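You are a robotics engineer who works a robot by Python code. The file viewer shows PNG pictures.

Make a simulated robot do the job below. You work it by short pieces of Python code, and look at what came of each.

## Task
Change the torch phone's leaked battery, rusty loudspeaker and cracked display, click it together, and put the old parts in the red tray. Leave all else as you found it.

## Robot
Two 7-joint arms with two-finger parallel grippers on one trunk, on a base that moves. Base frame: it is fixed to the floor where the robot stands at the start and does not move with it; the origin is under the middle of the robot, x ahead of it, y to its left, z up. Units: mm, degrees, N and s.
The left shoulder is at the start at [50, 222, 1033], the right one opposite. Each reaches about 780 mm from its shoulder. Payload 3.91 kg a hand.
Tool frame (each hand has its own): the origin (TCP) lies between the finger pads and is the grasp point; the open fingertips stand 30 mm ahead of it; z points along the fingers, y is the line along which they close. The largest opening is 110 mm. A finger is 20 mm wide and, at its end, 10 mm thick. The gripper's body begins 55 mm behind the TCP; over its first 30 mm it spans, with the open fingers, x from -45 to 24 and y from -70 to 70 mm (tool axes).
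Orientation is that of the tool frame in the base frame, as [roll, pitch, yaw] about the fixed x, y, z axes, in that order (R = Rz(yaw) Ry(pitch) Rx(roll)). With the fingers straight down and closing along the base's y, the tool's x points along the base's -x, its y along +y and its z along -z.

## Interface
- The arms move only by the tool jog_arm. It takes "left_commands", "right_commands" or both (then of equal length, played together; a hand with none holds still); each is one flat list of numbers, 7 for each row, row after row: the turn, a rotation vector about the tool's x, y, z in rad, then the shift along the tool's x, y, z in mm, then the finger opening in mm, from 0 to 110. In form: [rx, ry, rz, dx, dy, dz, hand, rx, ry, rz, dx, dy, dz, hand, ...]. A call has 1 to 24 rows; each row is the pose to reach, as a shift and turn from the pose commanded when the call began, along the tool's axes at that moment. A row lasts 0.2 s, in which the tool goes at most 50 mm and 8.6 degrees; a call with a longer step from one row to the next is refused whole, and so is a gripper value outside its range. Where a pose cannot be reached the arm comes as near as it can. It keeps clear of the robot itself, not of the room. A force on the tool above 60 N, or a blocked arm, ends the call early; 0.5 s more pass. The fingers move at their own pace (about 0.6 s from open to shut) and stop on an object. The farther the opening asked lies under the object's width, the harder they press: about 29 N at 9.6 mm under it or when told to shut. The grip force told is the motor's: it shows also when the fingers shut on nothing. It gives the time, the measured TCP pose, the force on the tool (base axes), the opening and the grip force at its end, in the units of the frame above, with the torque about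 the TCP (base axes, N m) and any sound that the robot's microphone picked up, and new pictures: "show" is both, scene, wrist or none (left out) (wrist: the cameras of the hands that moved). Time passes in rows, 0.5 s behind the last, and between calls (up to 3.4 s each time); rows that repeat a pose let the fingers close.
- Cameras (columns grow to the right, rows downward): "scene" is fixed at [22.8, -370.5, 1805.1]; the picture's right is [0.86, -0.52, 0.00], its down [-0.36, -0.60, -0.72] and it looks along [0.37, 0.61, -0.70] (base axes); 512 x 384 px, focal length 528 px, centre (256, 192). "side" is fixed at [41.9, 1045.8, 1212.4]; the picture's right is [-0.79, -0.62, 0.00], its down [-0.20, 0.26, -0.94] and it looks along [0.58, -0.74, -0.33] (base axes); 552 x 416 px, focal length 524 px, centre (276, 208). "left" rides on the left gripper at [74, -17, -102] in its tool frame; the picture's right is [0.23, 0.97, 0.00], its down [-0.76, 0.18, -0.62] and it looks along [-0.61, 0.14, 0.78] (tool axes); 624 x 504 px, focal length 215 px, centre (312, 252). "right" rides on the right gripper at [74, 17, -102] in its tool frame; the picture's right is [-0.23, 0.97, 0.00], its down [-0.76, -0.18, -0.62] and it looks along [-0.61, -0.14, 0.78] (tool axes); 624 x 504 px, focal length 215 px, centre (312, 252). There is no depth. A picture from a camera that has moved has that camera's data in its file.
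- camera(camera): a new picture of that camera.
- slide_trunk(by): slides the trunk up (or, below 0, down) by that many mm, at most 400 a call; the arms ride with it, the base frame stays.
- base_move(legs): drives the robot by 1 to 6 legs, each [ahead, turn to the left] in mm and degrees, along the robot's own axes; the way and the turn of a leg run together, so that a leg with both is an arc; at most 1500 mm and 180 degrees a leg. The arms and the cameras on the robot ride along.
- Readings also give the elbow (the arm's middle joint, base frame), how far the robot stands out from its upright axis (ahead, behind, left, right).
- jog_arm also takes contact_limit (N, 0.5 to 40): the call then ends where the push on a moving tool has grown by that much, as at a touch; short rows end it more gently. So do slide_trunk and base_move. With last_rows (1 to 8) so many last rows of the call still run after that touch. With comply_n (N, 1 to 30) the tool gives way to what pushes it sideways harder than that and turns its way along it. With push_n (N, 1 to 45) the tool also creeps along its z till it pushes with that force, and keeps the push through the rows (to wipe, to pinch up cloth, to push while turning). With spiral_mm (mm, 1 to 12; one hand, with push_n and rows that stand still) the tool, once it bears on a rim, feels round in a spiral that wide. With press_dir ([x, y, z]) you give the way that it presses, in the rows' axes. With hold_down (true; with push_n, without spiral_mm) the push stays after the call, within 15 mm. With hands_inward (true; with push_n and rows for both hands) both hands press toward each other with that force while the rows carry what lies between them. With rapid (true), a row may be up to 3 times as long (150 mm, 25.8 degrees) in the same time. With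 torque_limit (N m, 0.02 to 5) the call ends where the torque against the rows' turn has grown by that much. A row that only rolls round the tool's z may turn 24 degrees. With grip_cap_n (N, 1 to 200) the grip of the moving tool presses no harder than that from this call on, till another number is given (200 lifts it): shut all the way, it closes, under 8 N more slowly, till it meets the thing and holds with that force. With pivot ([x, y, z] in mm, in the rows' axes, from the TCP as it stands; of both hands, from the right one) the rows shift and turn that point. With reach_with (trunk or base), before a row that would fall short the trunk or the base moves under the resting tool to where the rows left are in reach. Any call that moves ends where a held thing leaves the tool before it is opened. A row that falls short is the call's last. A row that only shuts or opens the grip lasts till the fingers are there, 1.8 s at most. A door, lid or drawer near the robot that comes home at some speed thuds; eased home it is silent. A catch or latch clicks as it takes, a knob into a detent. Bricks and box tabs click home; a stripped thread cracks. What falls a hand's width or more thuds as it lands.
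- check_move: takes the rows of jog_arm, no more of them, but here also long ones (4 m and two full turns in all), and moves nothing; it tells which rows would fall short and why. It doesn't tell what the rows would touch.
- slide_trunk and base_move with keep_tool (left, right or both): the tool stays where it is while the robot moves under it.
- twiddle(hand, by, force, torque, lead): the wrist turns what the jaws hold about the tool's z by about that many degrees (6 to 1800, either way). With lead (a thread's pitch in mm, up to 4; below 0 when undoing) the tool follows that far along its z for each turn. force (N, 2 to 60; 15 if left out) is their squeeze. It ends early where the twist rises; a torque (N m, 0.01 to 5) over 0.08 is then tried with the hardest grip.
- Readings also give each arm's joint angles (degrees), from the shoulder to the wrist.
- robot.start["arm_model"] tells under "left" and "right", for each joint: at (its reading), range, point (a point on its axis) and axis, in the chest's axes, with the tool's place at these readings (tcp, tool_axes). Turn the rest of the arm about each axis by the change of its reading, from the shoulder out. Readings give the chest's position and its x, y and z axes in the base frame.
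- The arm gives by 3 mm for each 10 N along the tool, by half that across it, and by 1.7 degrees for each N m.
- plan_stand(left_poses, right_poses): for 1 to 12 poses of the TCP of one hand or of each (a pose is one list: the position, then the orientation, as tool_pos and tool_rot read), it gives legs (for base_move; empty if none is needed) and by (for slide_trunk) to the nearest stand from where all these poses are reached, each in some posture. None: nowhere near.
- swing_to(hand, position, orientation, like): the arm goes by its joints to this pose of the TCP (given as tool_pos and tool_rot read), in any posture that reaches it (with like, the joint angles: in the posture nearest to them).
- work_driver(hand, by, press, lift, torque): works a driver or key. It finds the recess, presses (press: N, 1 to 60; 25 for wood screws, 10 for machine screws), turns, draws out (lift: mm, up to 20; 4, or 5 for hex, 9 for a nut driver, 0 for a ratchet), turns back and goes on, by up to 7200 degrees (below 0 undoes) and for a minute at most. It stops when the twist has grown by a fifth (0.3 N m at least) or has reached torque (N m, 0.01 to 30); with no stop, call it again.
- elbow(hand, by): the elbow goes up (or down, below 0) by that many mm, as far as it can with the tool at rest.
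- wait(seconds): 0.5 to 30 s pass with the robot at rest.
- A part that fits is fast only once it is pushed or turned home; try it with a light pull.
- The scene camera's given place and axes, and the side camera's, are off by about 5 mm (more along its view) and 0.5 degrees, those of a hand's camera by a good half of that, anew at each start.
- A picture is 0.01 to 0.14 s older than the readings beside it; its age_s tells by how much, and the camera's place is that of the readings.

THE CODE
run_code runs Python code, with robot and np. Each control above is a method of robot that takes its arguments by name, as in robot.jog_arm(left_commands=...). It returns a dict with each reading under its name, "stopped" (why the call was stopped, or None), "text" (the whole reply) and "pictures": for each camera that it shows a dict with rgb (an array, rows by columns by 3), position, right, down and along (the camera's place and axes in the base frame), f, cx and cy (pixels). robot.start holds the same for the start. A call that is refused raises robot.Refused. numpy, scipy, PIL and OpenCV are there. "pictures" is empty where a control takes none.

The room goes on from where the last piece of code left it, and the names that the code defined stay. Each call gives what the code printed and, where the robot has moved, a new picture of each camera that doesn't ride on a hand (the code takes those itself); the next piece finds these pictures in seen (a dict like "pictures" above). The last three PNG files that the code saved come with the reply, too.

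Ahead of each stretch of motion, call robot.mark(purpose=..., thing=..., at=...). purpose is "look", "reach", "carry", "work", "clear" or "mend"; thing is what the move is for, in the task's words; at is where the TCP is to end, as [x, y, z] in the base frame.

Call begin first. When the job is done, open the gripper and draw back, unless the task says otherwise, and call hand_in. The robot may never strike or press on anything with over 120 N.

Request:
begin()

```text
The code runs in /workdir/runs/start0.
time: 0.0
left_tool_pos: [331.9, 432.2, 1062.2]
left_tool_rot: [180.0, -0.1, -179.9]
left_contact_force: [-0.1, 0.4, 0.9]
left_wrist_torque: [0.01, -0.03, 0.01]
left_gripper_width: 110.1
left_grip_force: 0.1
left_joint angles: [5.8, 120.0, 11.1, 98.0, 122.6, -101.1, 12.7]
left_elbow: [52.9, 478.7, 1189.0]
right_tool_pos: [403.4, 13.8, 990.3]
right_tool_rot: [-180.0, -0.1, -179.9]
right_contact_force: [-0.8, 0.8, -0.6]
right_wrist_torque: [0.01, -0.01, -0.02]
right_gripper_width: 110.0
right_grip_force: 0.1
right_joint angles: [99.3, 9.5, -73.4, 87.8, -81.1, 108.3, -98.8]
right_elbow: [343.1, -252.1, 1088.3]
trunk travel left (down, up): [-275.0, 207.0]
robot x, y, heading: [-0.7, 2.8, 0.1]
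stands out: [448.0, 293.0, 545.0, 314.0]
chest position: [-0.2, -0.2, 1033.0]
chest axes: [[1.0, 0.0, 0.0], [0.0, 1.0, 0.0], [0.0, 0.0, 1.0]]
at 0 s; pictures: scene, side
```

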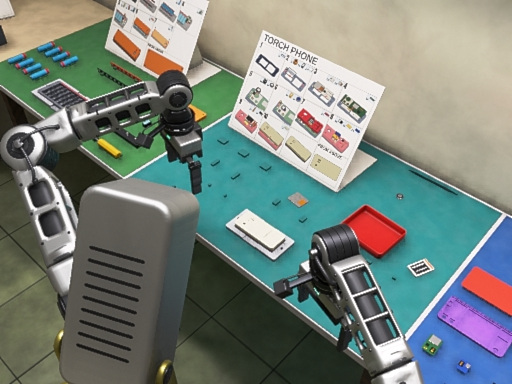

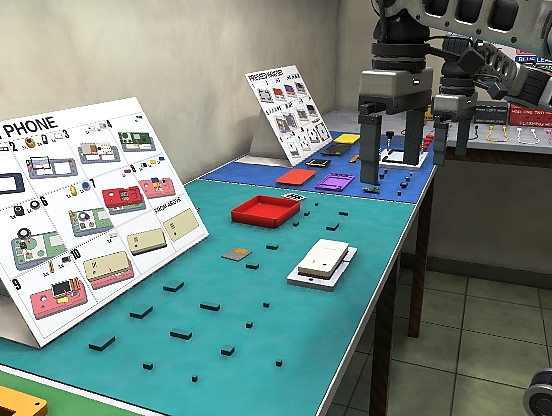

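```python
from PIL import Image
import json
print(robot.start.keys())
for k,v in robot.start.items():
    if k not in('pictures','text'): print(k, v)
P={}
for c in ['scene','side','left','right']:
    r=robot.camera(camera=c)
    p=r['pictures'][c]; P[c]=p
    print(c,{k:v for k,v in p.items() if k!='rgb'})
def save(p,name,s=2,box=None):
    im=Image.fromarray(np.asarray(p['rgb']).astype(np.uint8))
    if box: im=im.crop(box)
    im=im.resize((int(im.width*s),int(im.height*s)),Image.LANCZOS); im.save(name)
save(P['left'],'l.png',2);save(P['right'],'r.png',2);save(P['scene'],'s.png',4,(180,20,480,320))
```

```text
dict_keys(['stopped', 'text', 'time', 'left_tool_pos', 'left_tool_rot', 'left_contact_force', 'left_wrist_torque', 'left_gripper_width', 'left_grip_force', 'left_joint angles', 'left_elbow', 'right_tool_pos', 'right_tool_rot', 'right_contact_force', 'right_wrist_torque', 'right_gripper_width', 'right_grip_force', 'right_joint angles', 'right_elbow', 'trunk travel left (down, up)', 'robot x, y, heading', 'stands out', 'chest position', 'chest axes', 'pictures', 'arm_model'])
stopped None
time 0.0
left_tool_pos [331.9, 432.2, 1062.2]
left_tool_rot [180.0, -0.1, -179.9]
left_contact_force [-0.1, 0.4, 0.9]
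left_wrist_torque [0.01, -0.03, 0.01]
left_gripper_width 110.1
left_grip_force 0.1
left_joint angles [5.8, 120.0, 11.1, 98.0, 122.6, -101.1, 12.7]
left_elbow [52.9, 478.7, 1189.0]
right_tool_pos [403.4, 13.8, 990.3]
right_tool_rot [-180.0, -0.1, -179.9]
right_contact_force [-0.8, 0.8, -0.6]
right_wrist_torque [0.01, -0.01, -0.02]
right_gripper_width 110.0
right_grip_force 0.1
right_joint angles [99.3, 9.5, -73.4, 87.8, -81.1, 108.3, -98.8]
right_elbow [343.1, -252.1, 1088.3]
trunk travel left (down, up) [-275.0, 207.0]
robot x, y, heading [-0.7, 2.8, 0.1]
stands out [448.0, 293.0, 545.0, 314.0]
chest position [-0.2, -0.2, 1033.0]
chest axes [[1.0, 0.0, 0.0], [0.0, 1.0, 0.0], [0.0, 0.0, 1.0]]
arm_model {'left': {'at': [5.77, 119.96, 11.14, 98.01, 122.62, -101.15, 12.73], 'range': [[-66.0, 170.0], [-23.0, 147.0], [-147.0, 147.0], [2.0, 144.0], [-164.0, 164.0], [-115.0, 115.0], [-172.0, 172.0]], 'point': [[50.0, 157.8, 0.0], [50.0, 222.2, 0.0], [45.5, 299.6, 44.4], [54.2, 478.2, 153.2], [144.1, 475.1, 181.6], [331.5, 432.8, 219.4], [331.5, 432.8, 164.4]], 'axis': [[0.0, -1.0, 0.0], [0.9949, 0.0, 0.1006], [0.0502, -0.8664, -0.4968], [0.2777, 0.4899, -0.8263], [-0.957, 0.2162, -0.1934], [-0.2204, -0.9754, 0.0], [-0.0001, 0.0, 1.0]], 'slides': [False, False, False, False, False, False, False], 'tcp': [331.6, 432.8, 29.4], 'tool_axes': [[-1.0, 0.0, -0.0001], [0.0, 1.0, 0.0], [0.0001, 0.0, -1.0]]}, 'right': {'at': [99.31, 9.48, -73.39, 87.85, -81.05, 108.25, -98.82], 'range': [[-66.0, 170.0], [-23.0, 147.0], [-147.0, 147.0], [2.0, 144.0], [-164.0, 164.0], [-115.0, 115.0], [-172.0, 172.0]], 'point': [[50.0, -157.8, 0.0], [50.0, -222.2, 0.0], [136.9, -236.9, 14.2], [341.9, -252.3, 53.6], [374.7, -169.9, 85.5], [403.3, 13.9, 146.8], [403.3, 13.9, 91.8]], 'axis': [[0.0, -1.0, 0.0],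 [0.1618, 0.0, -0.9868], [0.9734, -0.1646, 0.1596], [-0.2015, -0.2819, 0.9381], [0.1459, 0.9384, 0.3133], [-0.9881, 0.1537, -0.0002], [0.0002, 0.0001, -1.0]], 'slides': [False, False, False, False, False, False, False], 'tcp': [403.3, 13.9, -43.2], 'tool_axes': [[-1.0, 0.0005, -0.0002], [0.0005, 1.0, 0.0001], [0.0002, 0.0001, -1.0]]}}
scene {'position': array([  22.8, -370.5, 1805.1]), 'right': array([ 0.8553, -0.5182,  0.    ]), 'down': array([-0.3608, -0.5955, -0.7178]), 'along': array([ 0.3719,  0.6139, -0.6963]), 'f': 527.5, 'cx': 256.0, 'cy': 192.0, 'age_s': 0.037}
side {'position': array([  41.9, 1045.8, 1212.4]), 'right': array([-0.787 , -0.6169,  0.    ]), 'down': array([-0.2032,  0.2592, -0.9442]), 'along': array([ 0.5825, -0.7431, -0.3294]), 'f': 523.6, 'cx': 276.0, 'cy': 208.0, 'age_s': 0.022}
left {'position': array([ 258.6,  416.1, 1165.1]), 'right': array([-2.258e-01,  9.741e-01,  6.000e-04]), 'down': array([0.7613, 0.1761, 0.624 ]), 'along': array([ 0.6078,  0.1414, -0.7814]), 'f': 215.0, 'cx': 312.0, 'cy': 252.0, 'age_s': 0.036}
right {'position': array([ 329.5,   30.6, 1090.7]), 'right': array([0.2276, 0.9737, 0.002 ]), 'down': array([ 0.7601, -0.1789,  0.6247]), 'along': array([ 0.6087, -0.1406, -0.7809]), 'f': 215.0, 'cx': 312.0, 'cy': 252.0, 'age_s': 0.051}
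at 0 s; pictures: l.png, r.png, s.png
```

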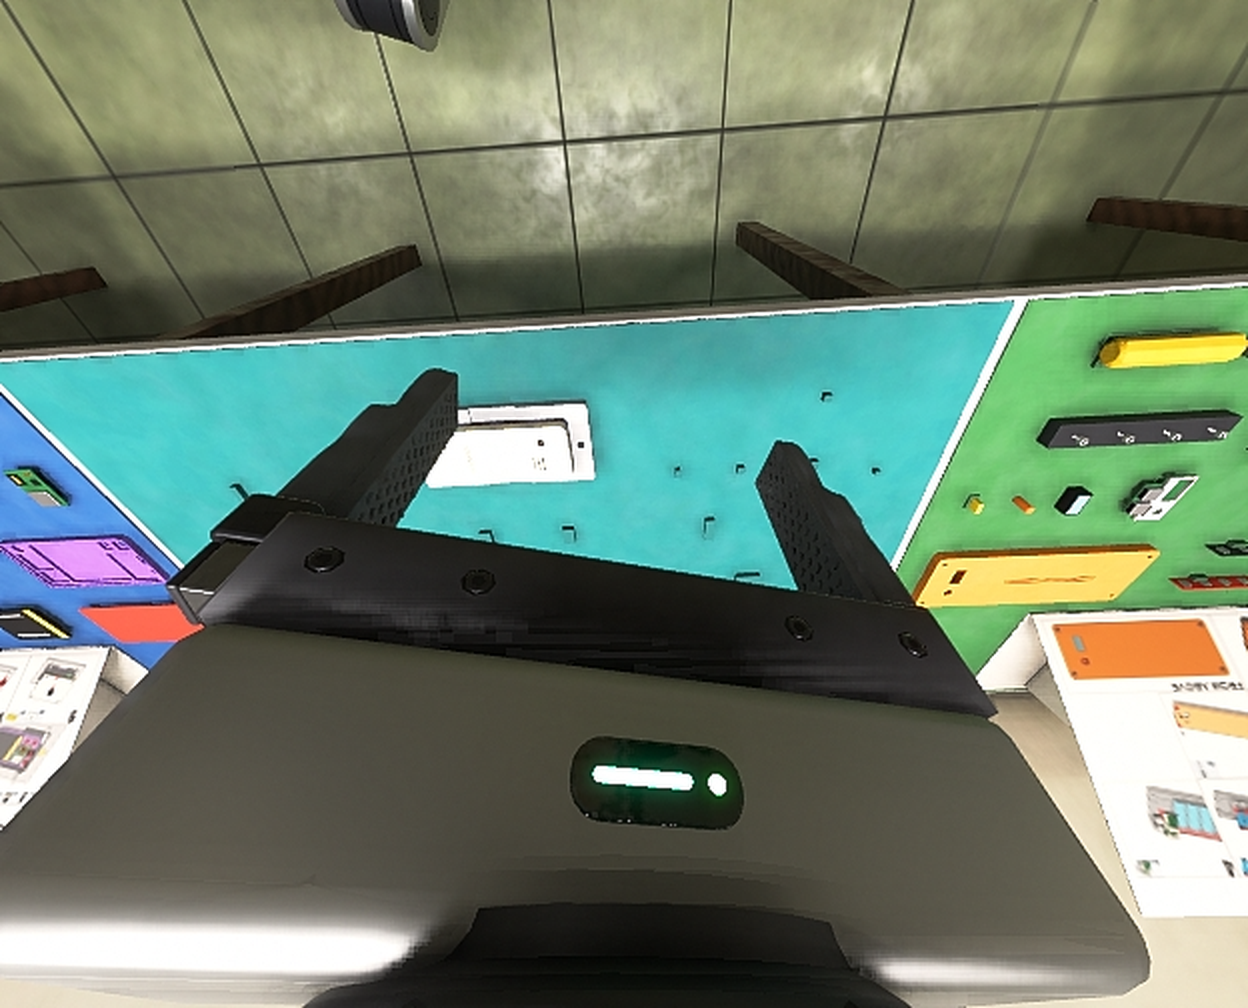

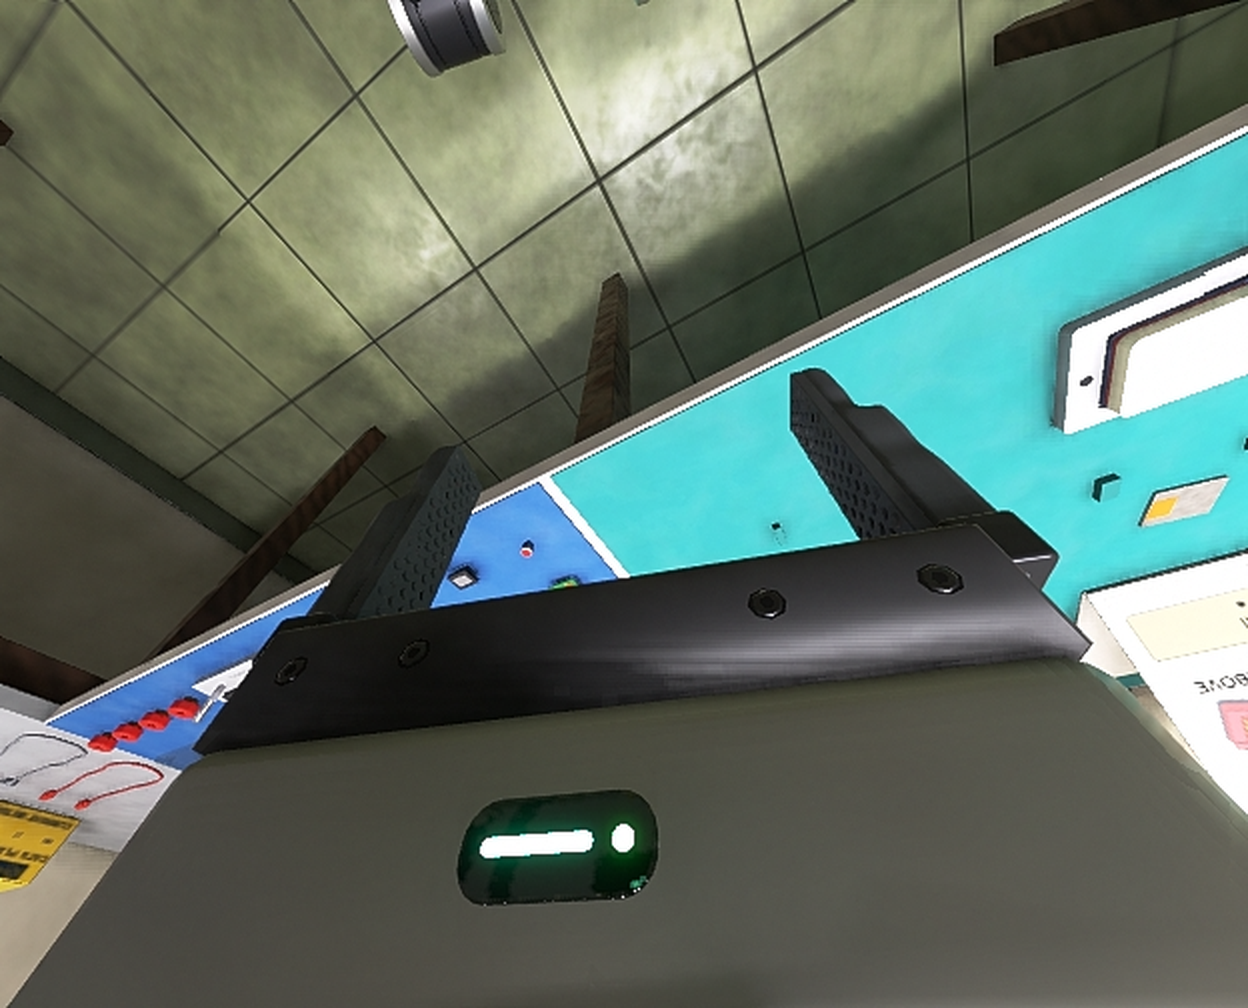

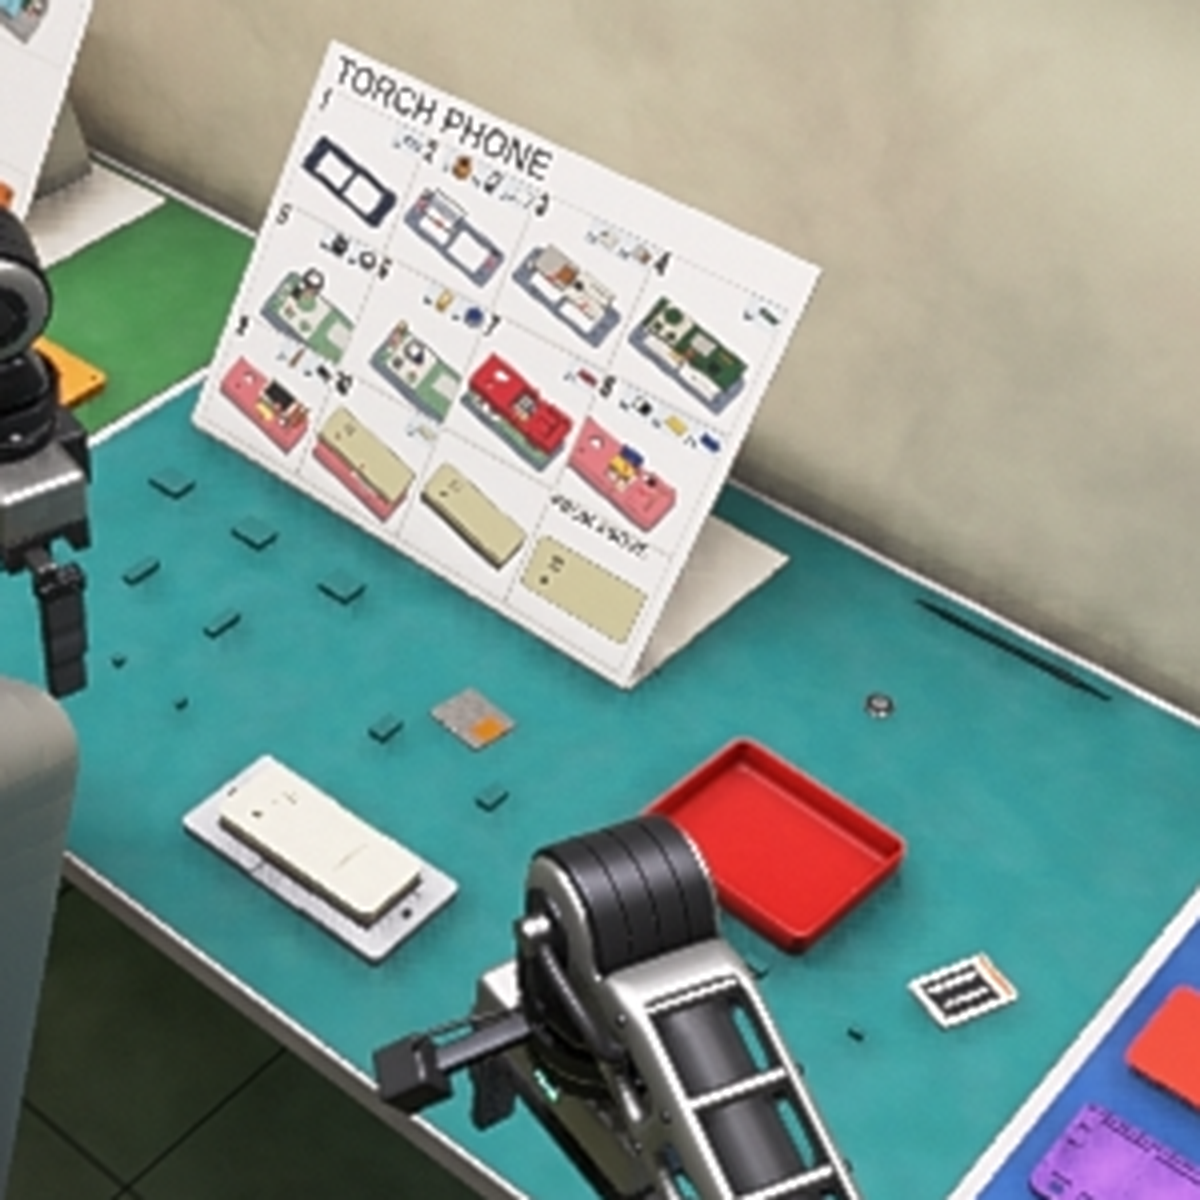

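```python
import cv2
def avg(c,n=8):
    ps=[robot.camera(camera=c)['pictures'][c] for i in range(n)]
    p=dict(ps[-1]); p['rgb']=np.mean([q['rgb'].astype(float) for q in ps],0); return p
S0=avg('scene',10); D0=avg('side',10)
save(D0,'d.png',6,(0,90,215,350))
save(S0,'s.png',8,(222,24,392,196))
save(D0,'d2.png',5,(70,170,400,400))
```

```text
at 0 s; pictures: d.png, s.png, d2.png
```

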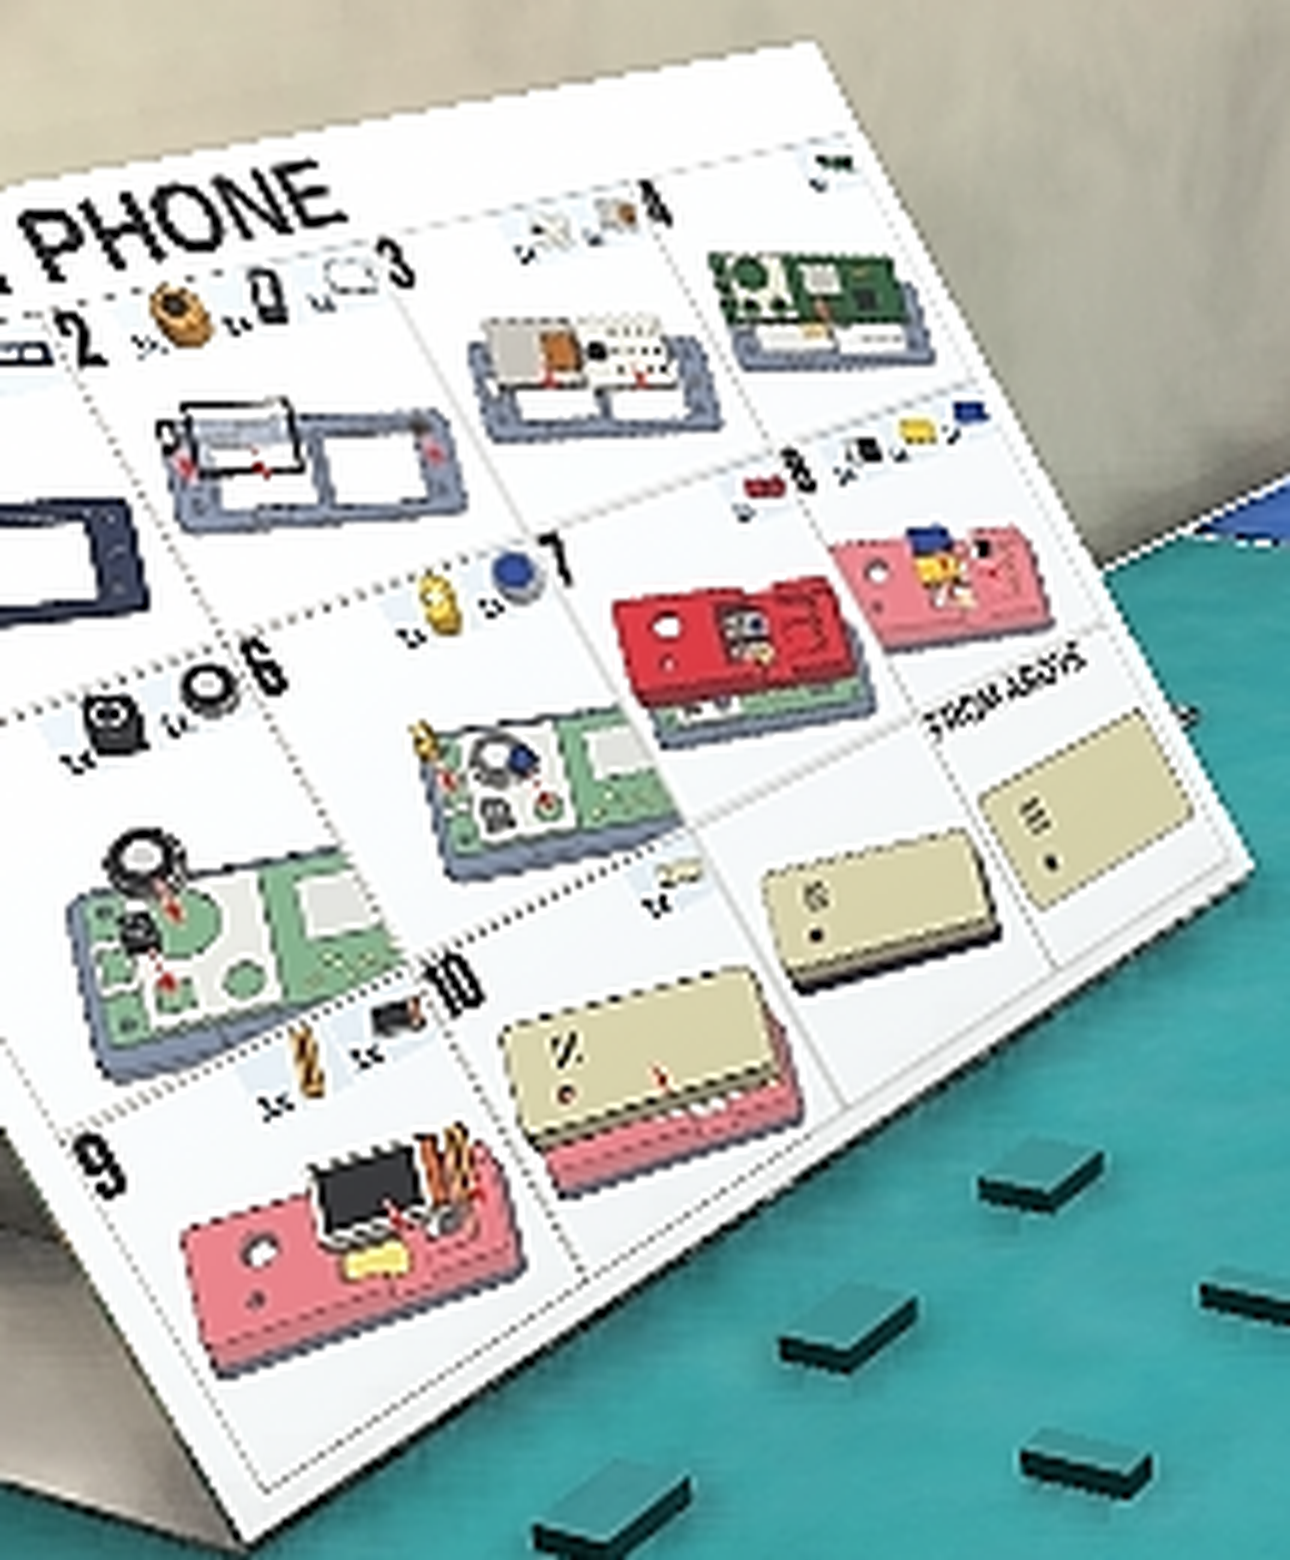

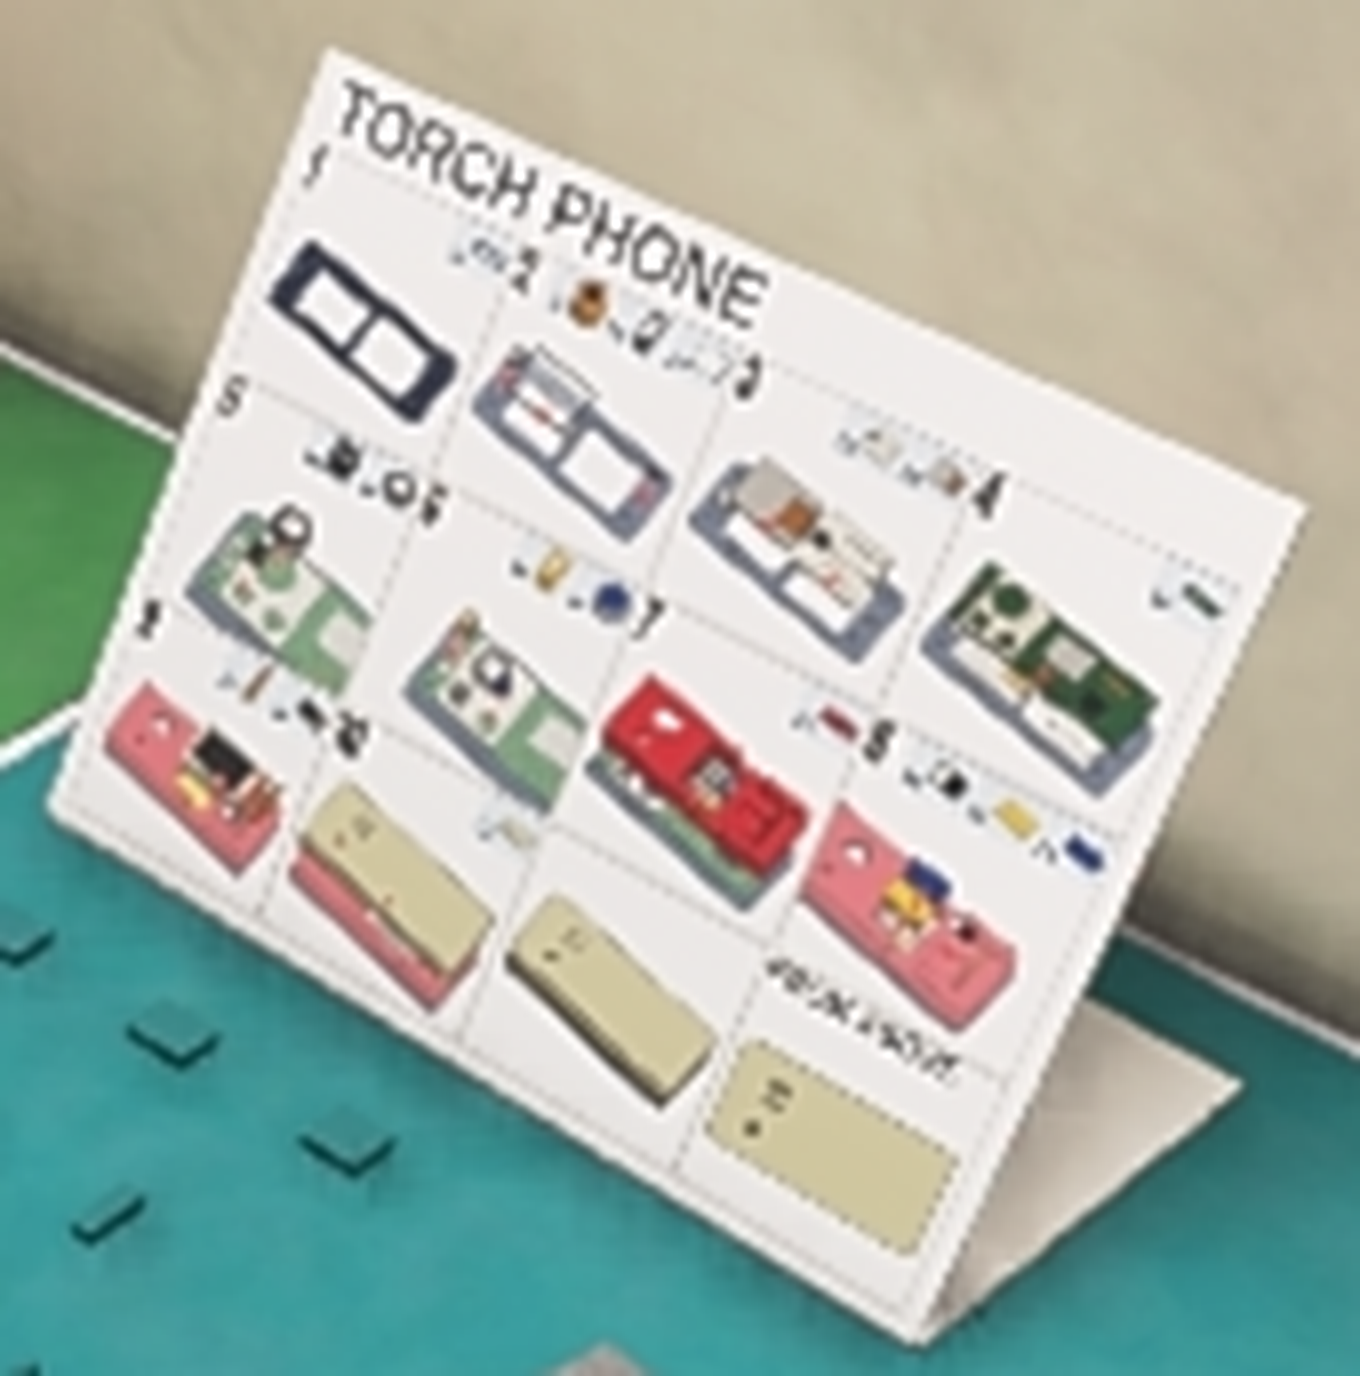

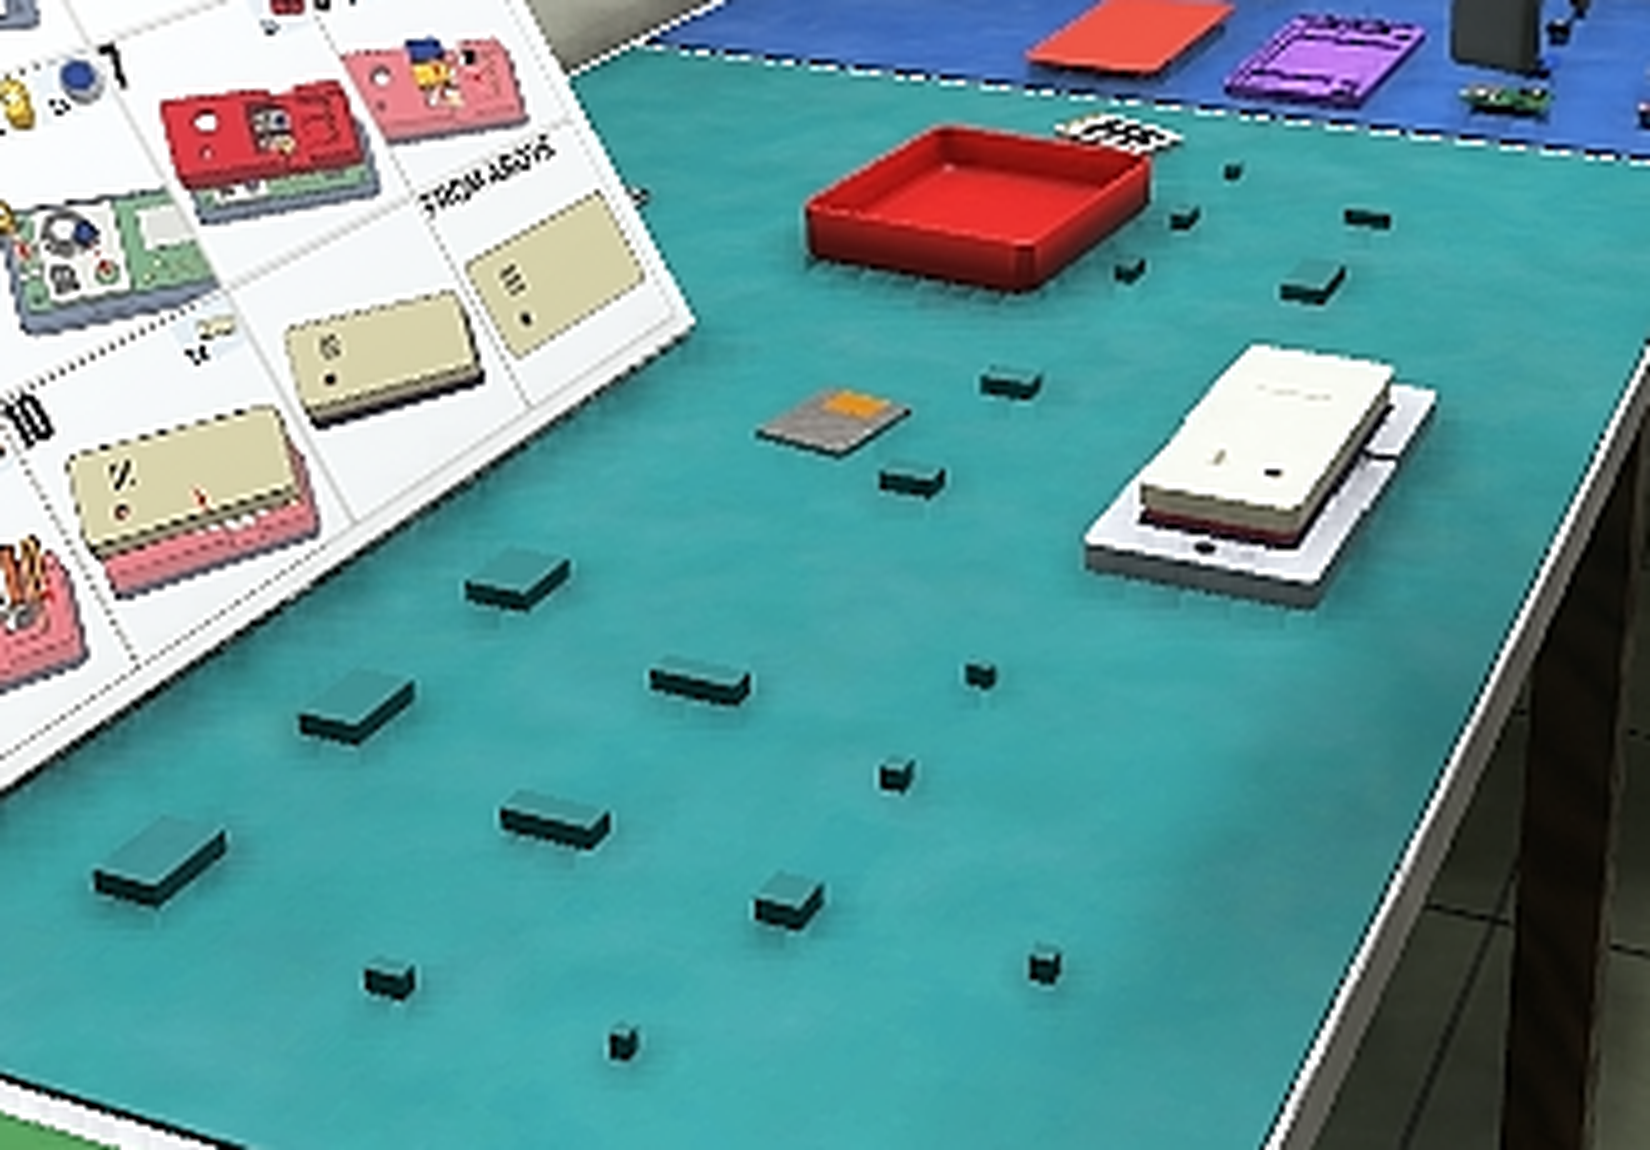

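```python
def ray(p,u,v):
    d=np.array(p['along'])+(u-p['cx'])/p['f']*np.array(p['right'])+(v-p['cy'])/p['f']*np.array(p['down'])
    return np.array(p['position'],float),d/np.linalg.norm(d)
def hit(p,u,v,z):
    o,d=ray(p,u,v); return o+d*(z-o[2])/d[2]
def tri(*obs):
    A=np.zeros((3,3));b=np.zeros(3);rs=[]
    for p,u,v in obs:
        o,d=ray(p,u,v);M=np.eye(3)-np.outer(d,d);A+=M;b+=M@o;rs.append((o,M))
    x=np.linalg.solve(A,b);return x,[round(float(np.linalg.norm(M@(x-o))),2) for o,M in rs]
def proj(p,X):
    X=np.asarray(X,float)-np.array(p['position']);z=X@np.array(p['along'])
    return np.stack([p['cx']+p['f']*(X@np.array(p['right']))/z,p['cy']+p['f']*(X@np.array(p['down']))/z],-1)
np.set_printoptions(precision=2,suppress=True,linewidth=160)
s=lambda u,v:(S0,180+u/4,20+v/4)
d=lambda u,v:(D0,70+u/5,170+v/5)
print('disp corner',tri(s(431,713),d(838,455)),tri(s(470,688),d(757,433)),tri(s(515,723),d(836,389)),tri(s(478,749),d(911,411)))
print('plate',tri(s(184,820),d(1318,583)),tri(s(268,756),d(1086,540)),tri(s(375,957),d(1437,390)))
print('cam hole',tri(s(257,813),d(1273,472)))
print('manual corner',tri(s(627,688),d(695,322)))
print('screw',tri(s(232,791),d(1205,547)))
print('blk',tri(s(341,582),d(518,571)),tri(s(171,482),d(160,850)))
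```

```text
disp corner (array([607.45, 431.9 , 823.53]), [0.88, 0.88]) (array([641.85, 437.06, 824.43]), [0.44, 0.44]) (array([645.9 , 392.23, 825.97]), [0.93, 0.93]) (array([613.46, 387.19, 823.91]), [0.43, 0.43])
plate (array([416.86, 424.17, 833.15]), [0.23, 0.23]) (array([490.02, 445.08, 833.05]), [0.15, 0.15]) (array([461.17, 272.19, 832.95]), [0.65, 0.65])
cam hole (array([452.67, 394.09, 848.42]), [0.62, 0.62])
manual corner (array([729.32, 380.53, 827.08]), [0.21, 0.21])
screw (array([454.73, 429.17, 834.95]), [0.63, 0.63])
blk (array([620.91, 566.85, 830.05]), [0.03, 0.03]) (array([573.89, 727.77, 830.26]), [1.18, 1.18])
at 0 s; pictures: none, as the robot has not moved
```

```python
from PIL import ImageDraw
def rect(p,z,x0,x1,y0,y1,res,grid=50,name=None,gain=1,gamma=1,lab=True):
    # image: up = +x, right = -y
    xs=np.arange(x1,x0,-res)-res/2; ys=np.arange(y1,y0,-res)-res/2
    X,Y=np.meshgrid(xs,ys,indexing='ij')
    uv=proj(p,np.stack([X,Y,np.full_like(X,z)],-1))-0.5
    im=cv2.remap(np.asarray(p['rgb'],np.float32),uv[...,0].astype(np.float32),uv[...,1].astype(np.float32),cv2.INTER_CUBIC)
    im=255*np.clip(im*gain/255,0,1)**gamma
    I=Image.fromarray(im.astype(np.uint8));dr=ImageDraw.Draw(I,'RGBA')
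    if grid:
        for x in np.arange(np.ceil(x0/grid)*grid,x1,grid):
            r=(x1-x)/res;dr.line([(0,r),(I.width,r)],fill=(255,255,0,70));dr.text((2,r),str(int(x)),fill=(255,255,0,255))
        for y in np.arange(np.ceil(y0/grid)*grid,y1,grid):
            c=(y1-y)/res;dr.line([(c,0),(c,I.height)],fill=(255,255,0,70));dr.text((c+2,2),str(int(y)),fill=(255,255,0,255))
    if name:I.save(name)
    return I
rect(S0,824,350,1000,-150,850,0.65,name='s.png');rect(D0,824,350,1000,-150,850,0.65,name='d.png')
```

```text
at 0 s; pictures: s.png, d.png
```

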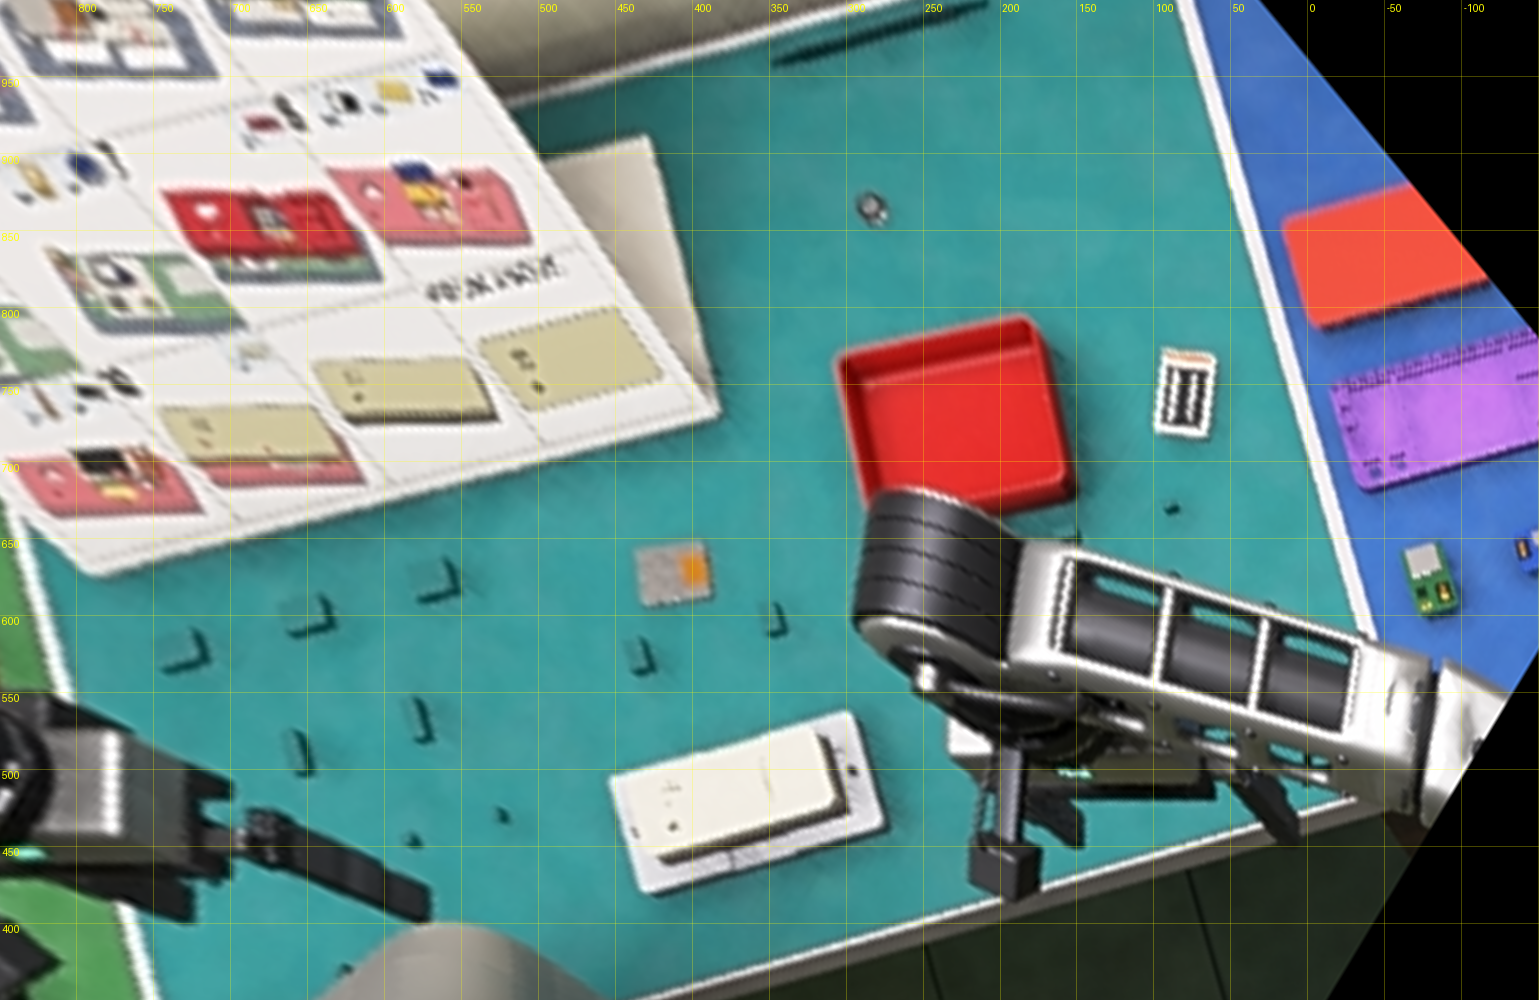

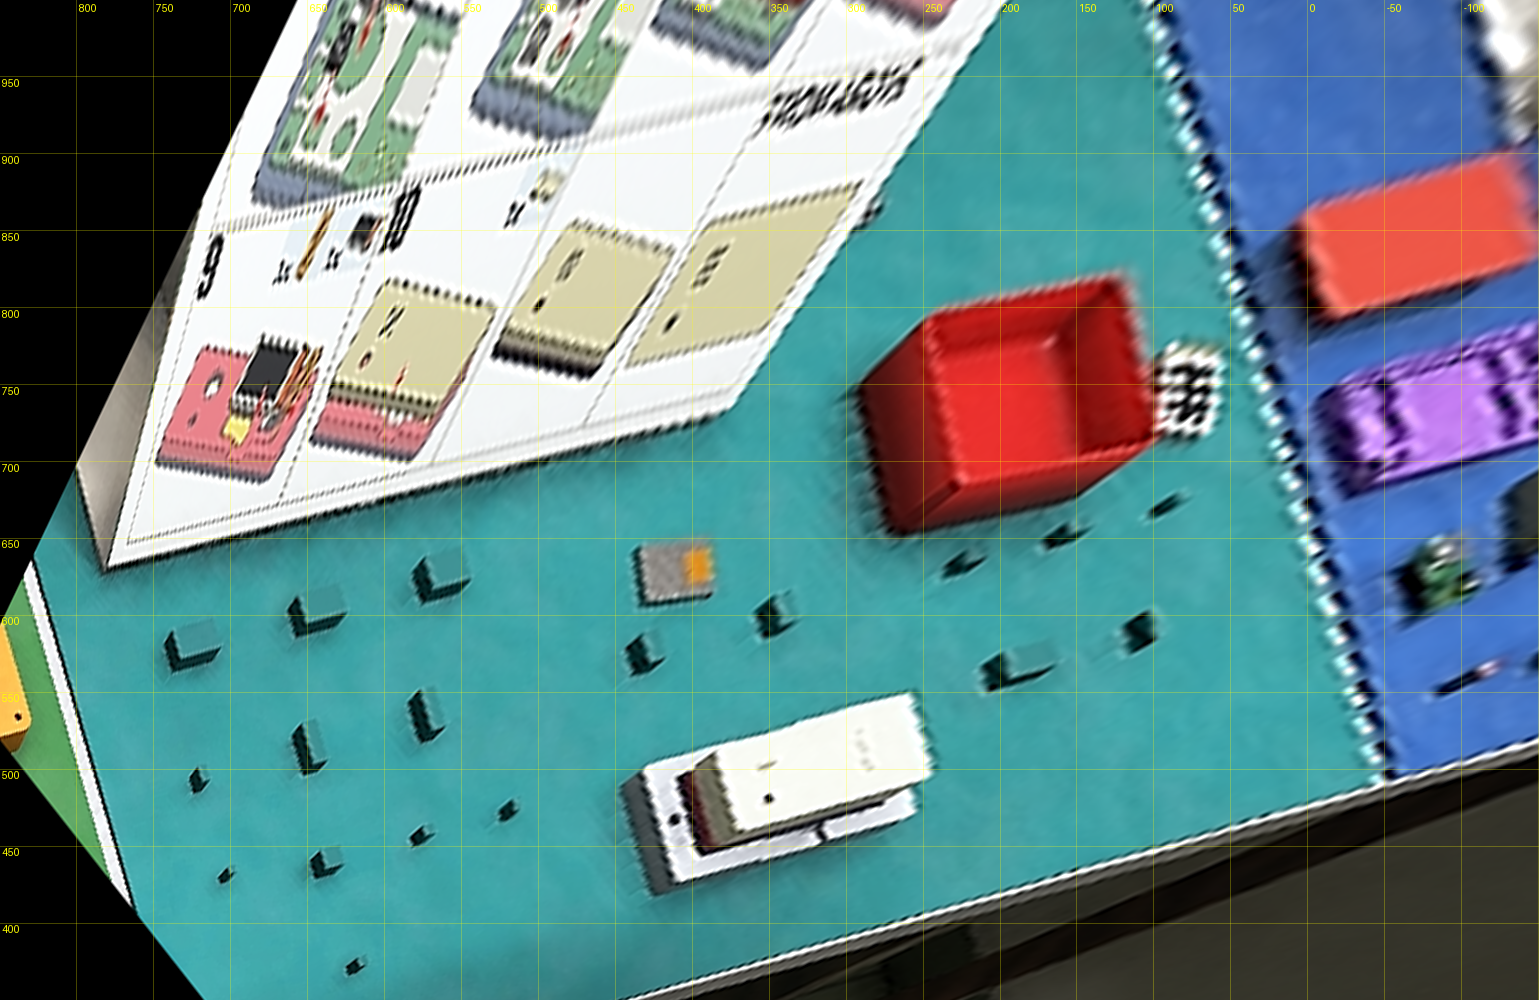

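```python
L0=avg('left',6);R0=avg('right',6)
for n,p,u,v in [('l1',L0,410/2,255/2),('l2',L0,750/2,232/2),('l3',L0,95/2,278/2),('l4',L0,1098/2,210/2),('r1',R0,613/2,278/2),('r2',R0,375/2,432/2),('r3',R0,1000/2,50/2),('wheelL',L0,420/2,45/2),('wheelR',R0,450/2,70/2)]:
    print(n,hit(p,u,v,0),hit(p,u,v,80))
e1=hit(L0,0,360/2,824);e2=hit(L0,1020/2,303/2,824);print(e1,e2,np.degrees(np.arctan2(*(e2-e1)[1::-1]))-90)
def dn(yaw): return [180,0,180+yaw]
print(robot.plan_stand(left_poses=[[476,350,870]+dn(15),[476,350,870]+dn(105),[520,600,860]+dn(105)],right_poses=[[865,283,855]+dn(15),[476,350,870]+dn(105),[745,80,855]+dn(15),[627,412,855]+dn(105)]))
print(robot.plan_stand(right_poses=[[865,283,855]+dn(15),[476,350,870]+dn(-75),[745,80,855]+dn(15),[627,412,855]+dn(-75)]))
rect(L0,824,350,700,100,850,0.5,name='l.png');rect(R0,824,350,750,0,500,0.5,name='r.png')
save(D0,'d.png',3,(276,200,552,416))
```

```text
l1 [543.32 -37.85   0.  ] [523.77  -6.68  80.  ]
l2 [318.12 728.63   0.  ] [314.03 707.17  80.  ]
l3 [ 768.11 -790.38    0.  ] [ 733.13 -707.54   80.  ]
l4 [ 102.64 1472.53    0.  ] [ 113.35 1400.     80.  ]
r1 [529.48 -39.68   0.  ] [514.81 -34.53  80.  ]
r2 [ 759.59 -799.1     0.  ] [ 728.04 -738.24   80.  ]
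r3 [333.44 712.67   0.  ] [333.15 662.64  80.  ]
wheelL [179.96   6.71   0.  ] [185.36  34.82  80.  ]
wheelR [ 135.98 -242.84    0.  ] [ 150.17 -222.78   80.  ]
[492.78 -41.97 824.  ] [272.59 720.19 824.  ] 16.11405925029625
{'stopped': None, 'text': 'legs: [[0.0, 45.0], [318.2, 0.0], [0.0, -15.0]]\nby: 0.0', 'legs': [[0.0, 45.0], [318.2, 0.0], [0.0, -15.0]], 'by': 0.0, 'pictures': {}}
{'stopped': None, 'text': 'legs: [[0.0, 33.7], [270.4, 0.0], [0.0, 26.3]]\nby: 0.0', 'legs': [[0.0, 33.7], [270.4, 0.0], [0.0, 26.3]], 'by': 0.0, 'pictures': {}}
at 0 s; pictures: scene, side, l.png, r.png, d.png
```

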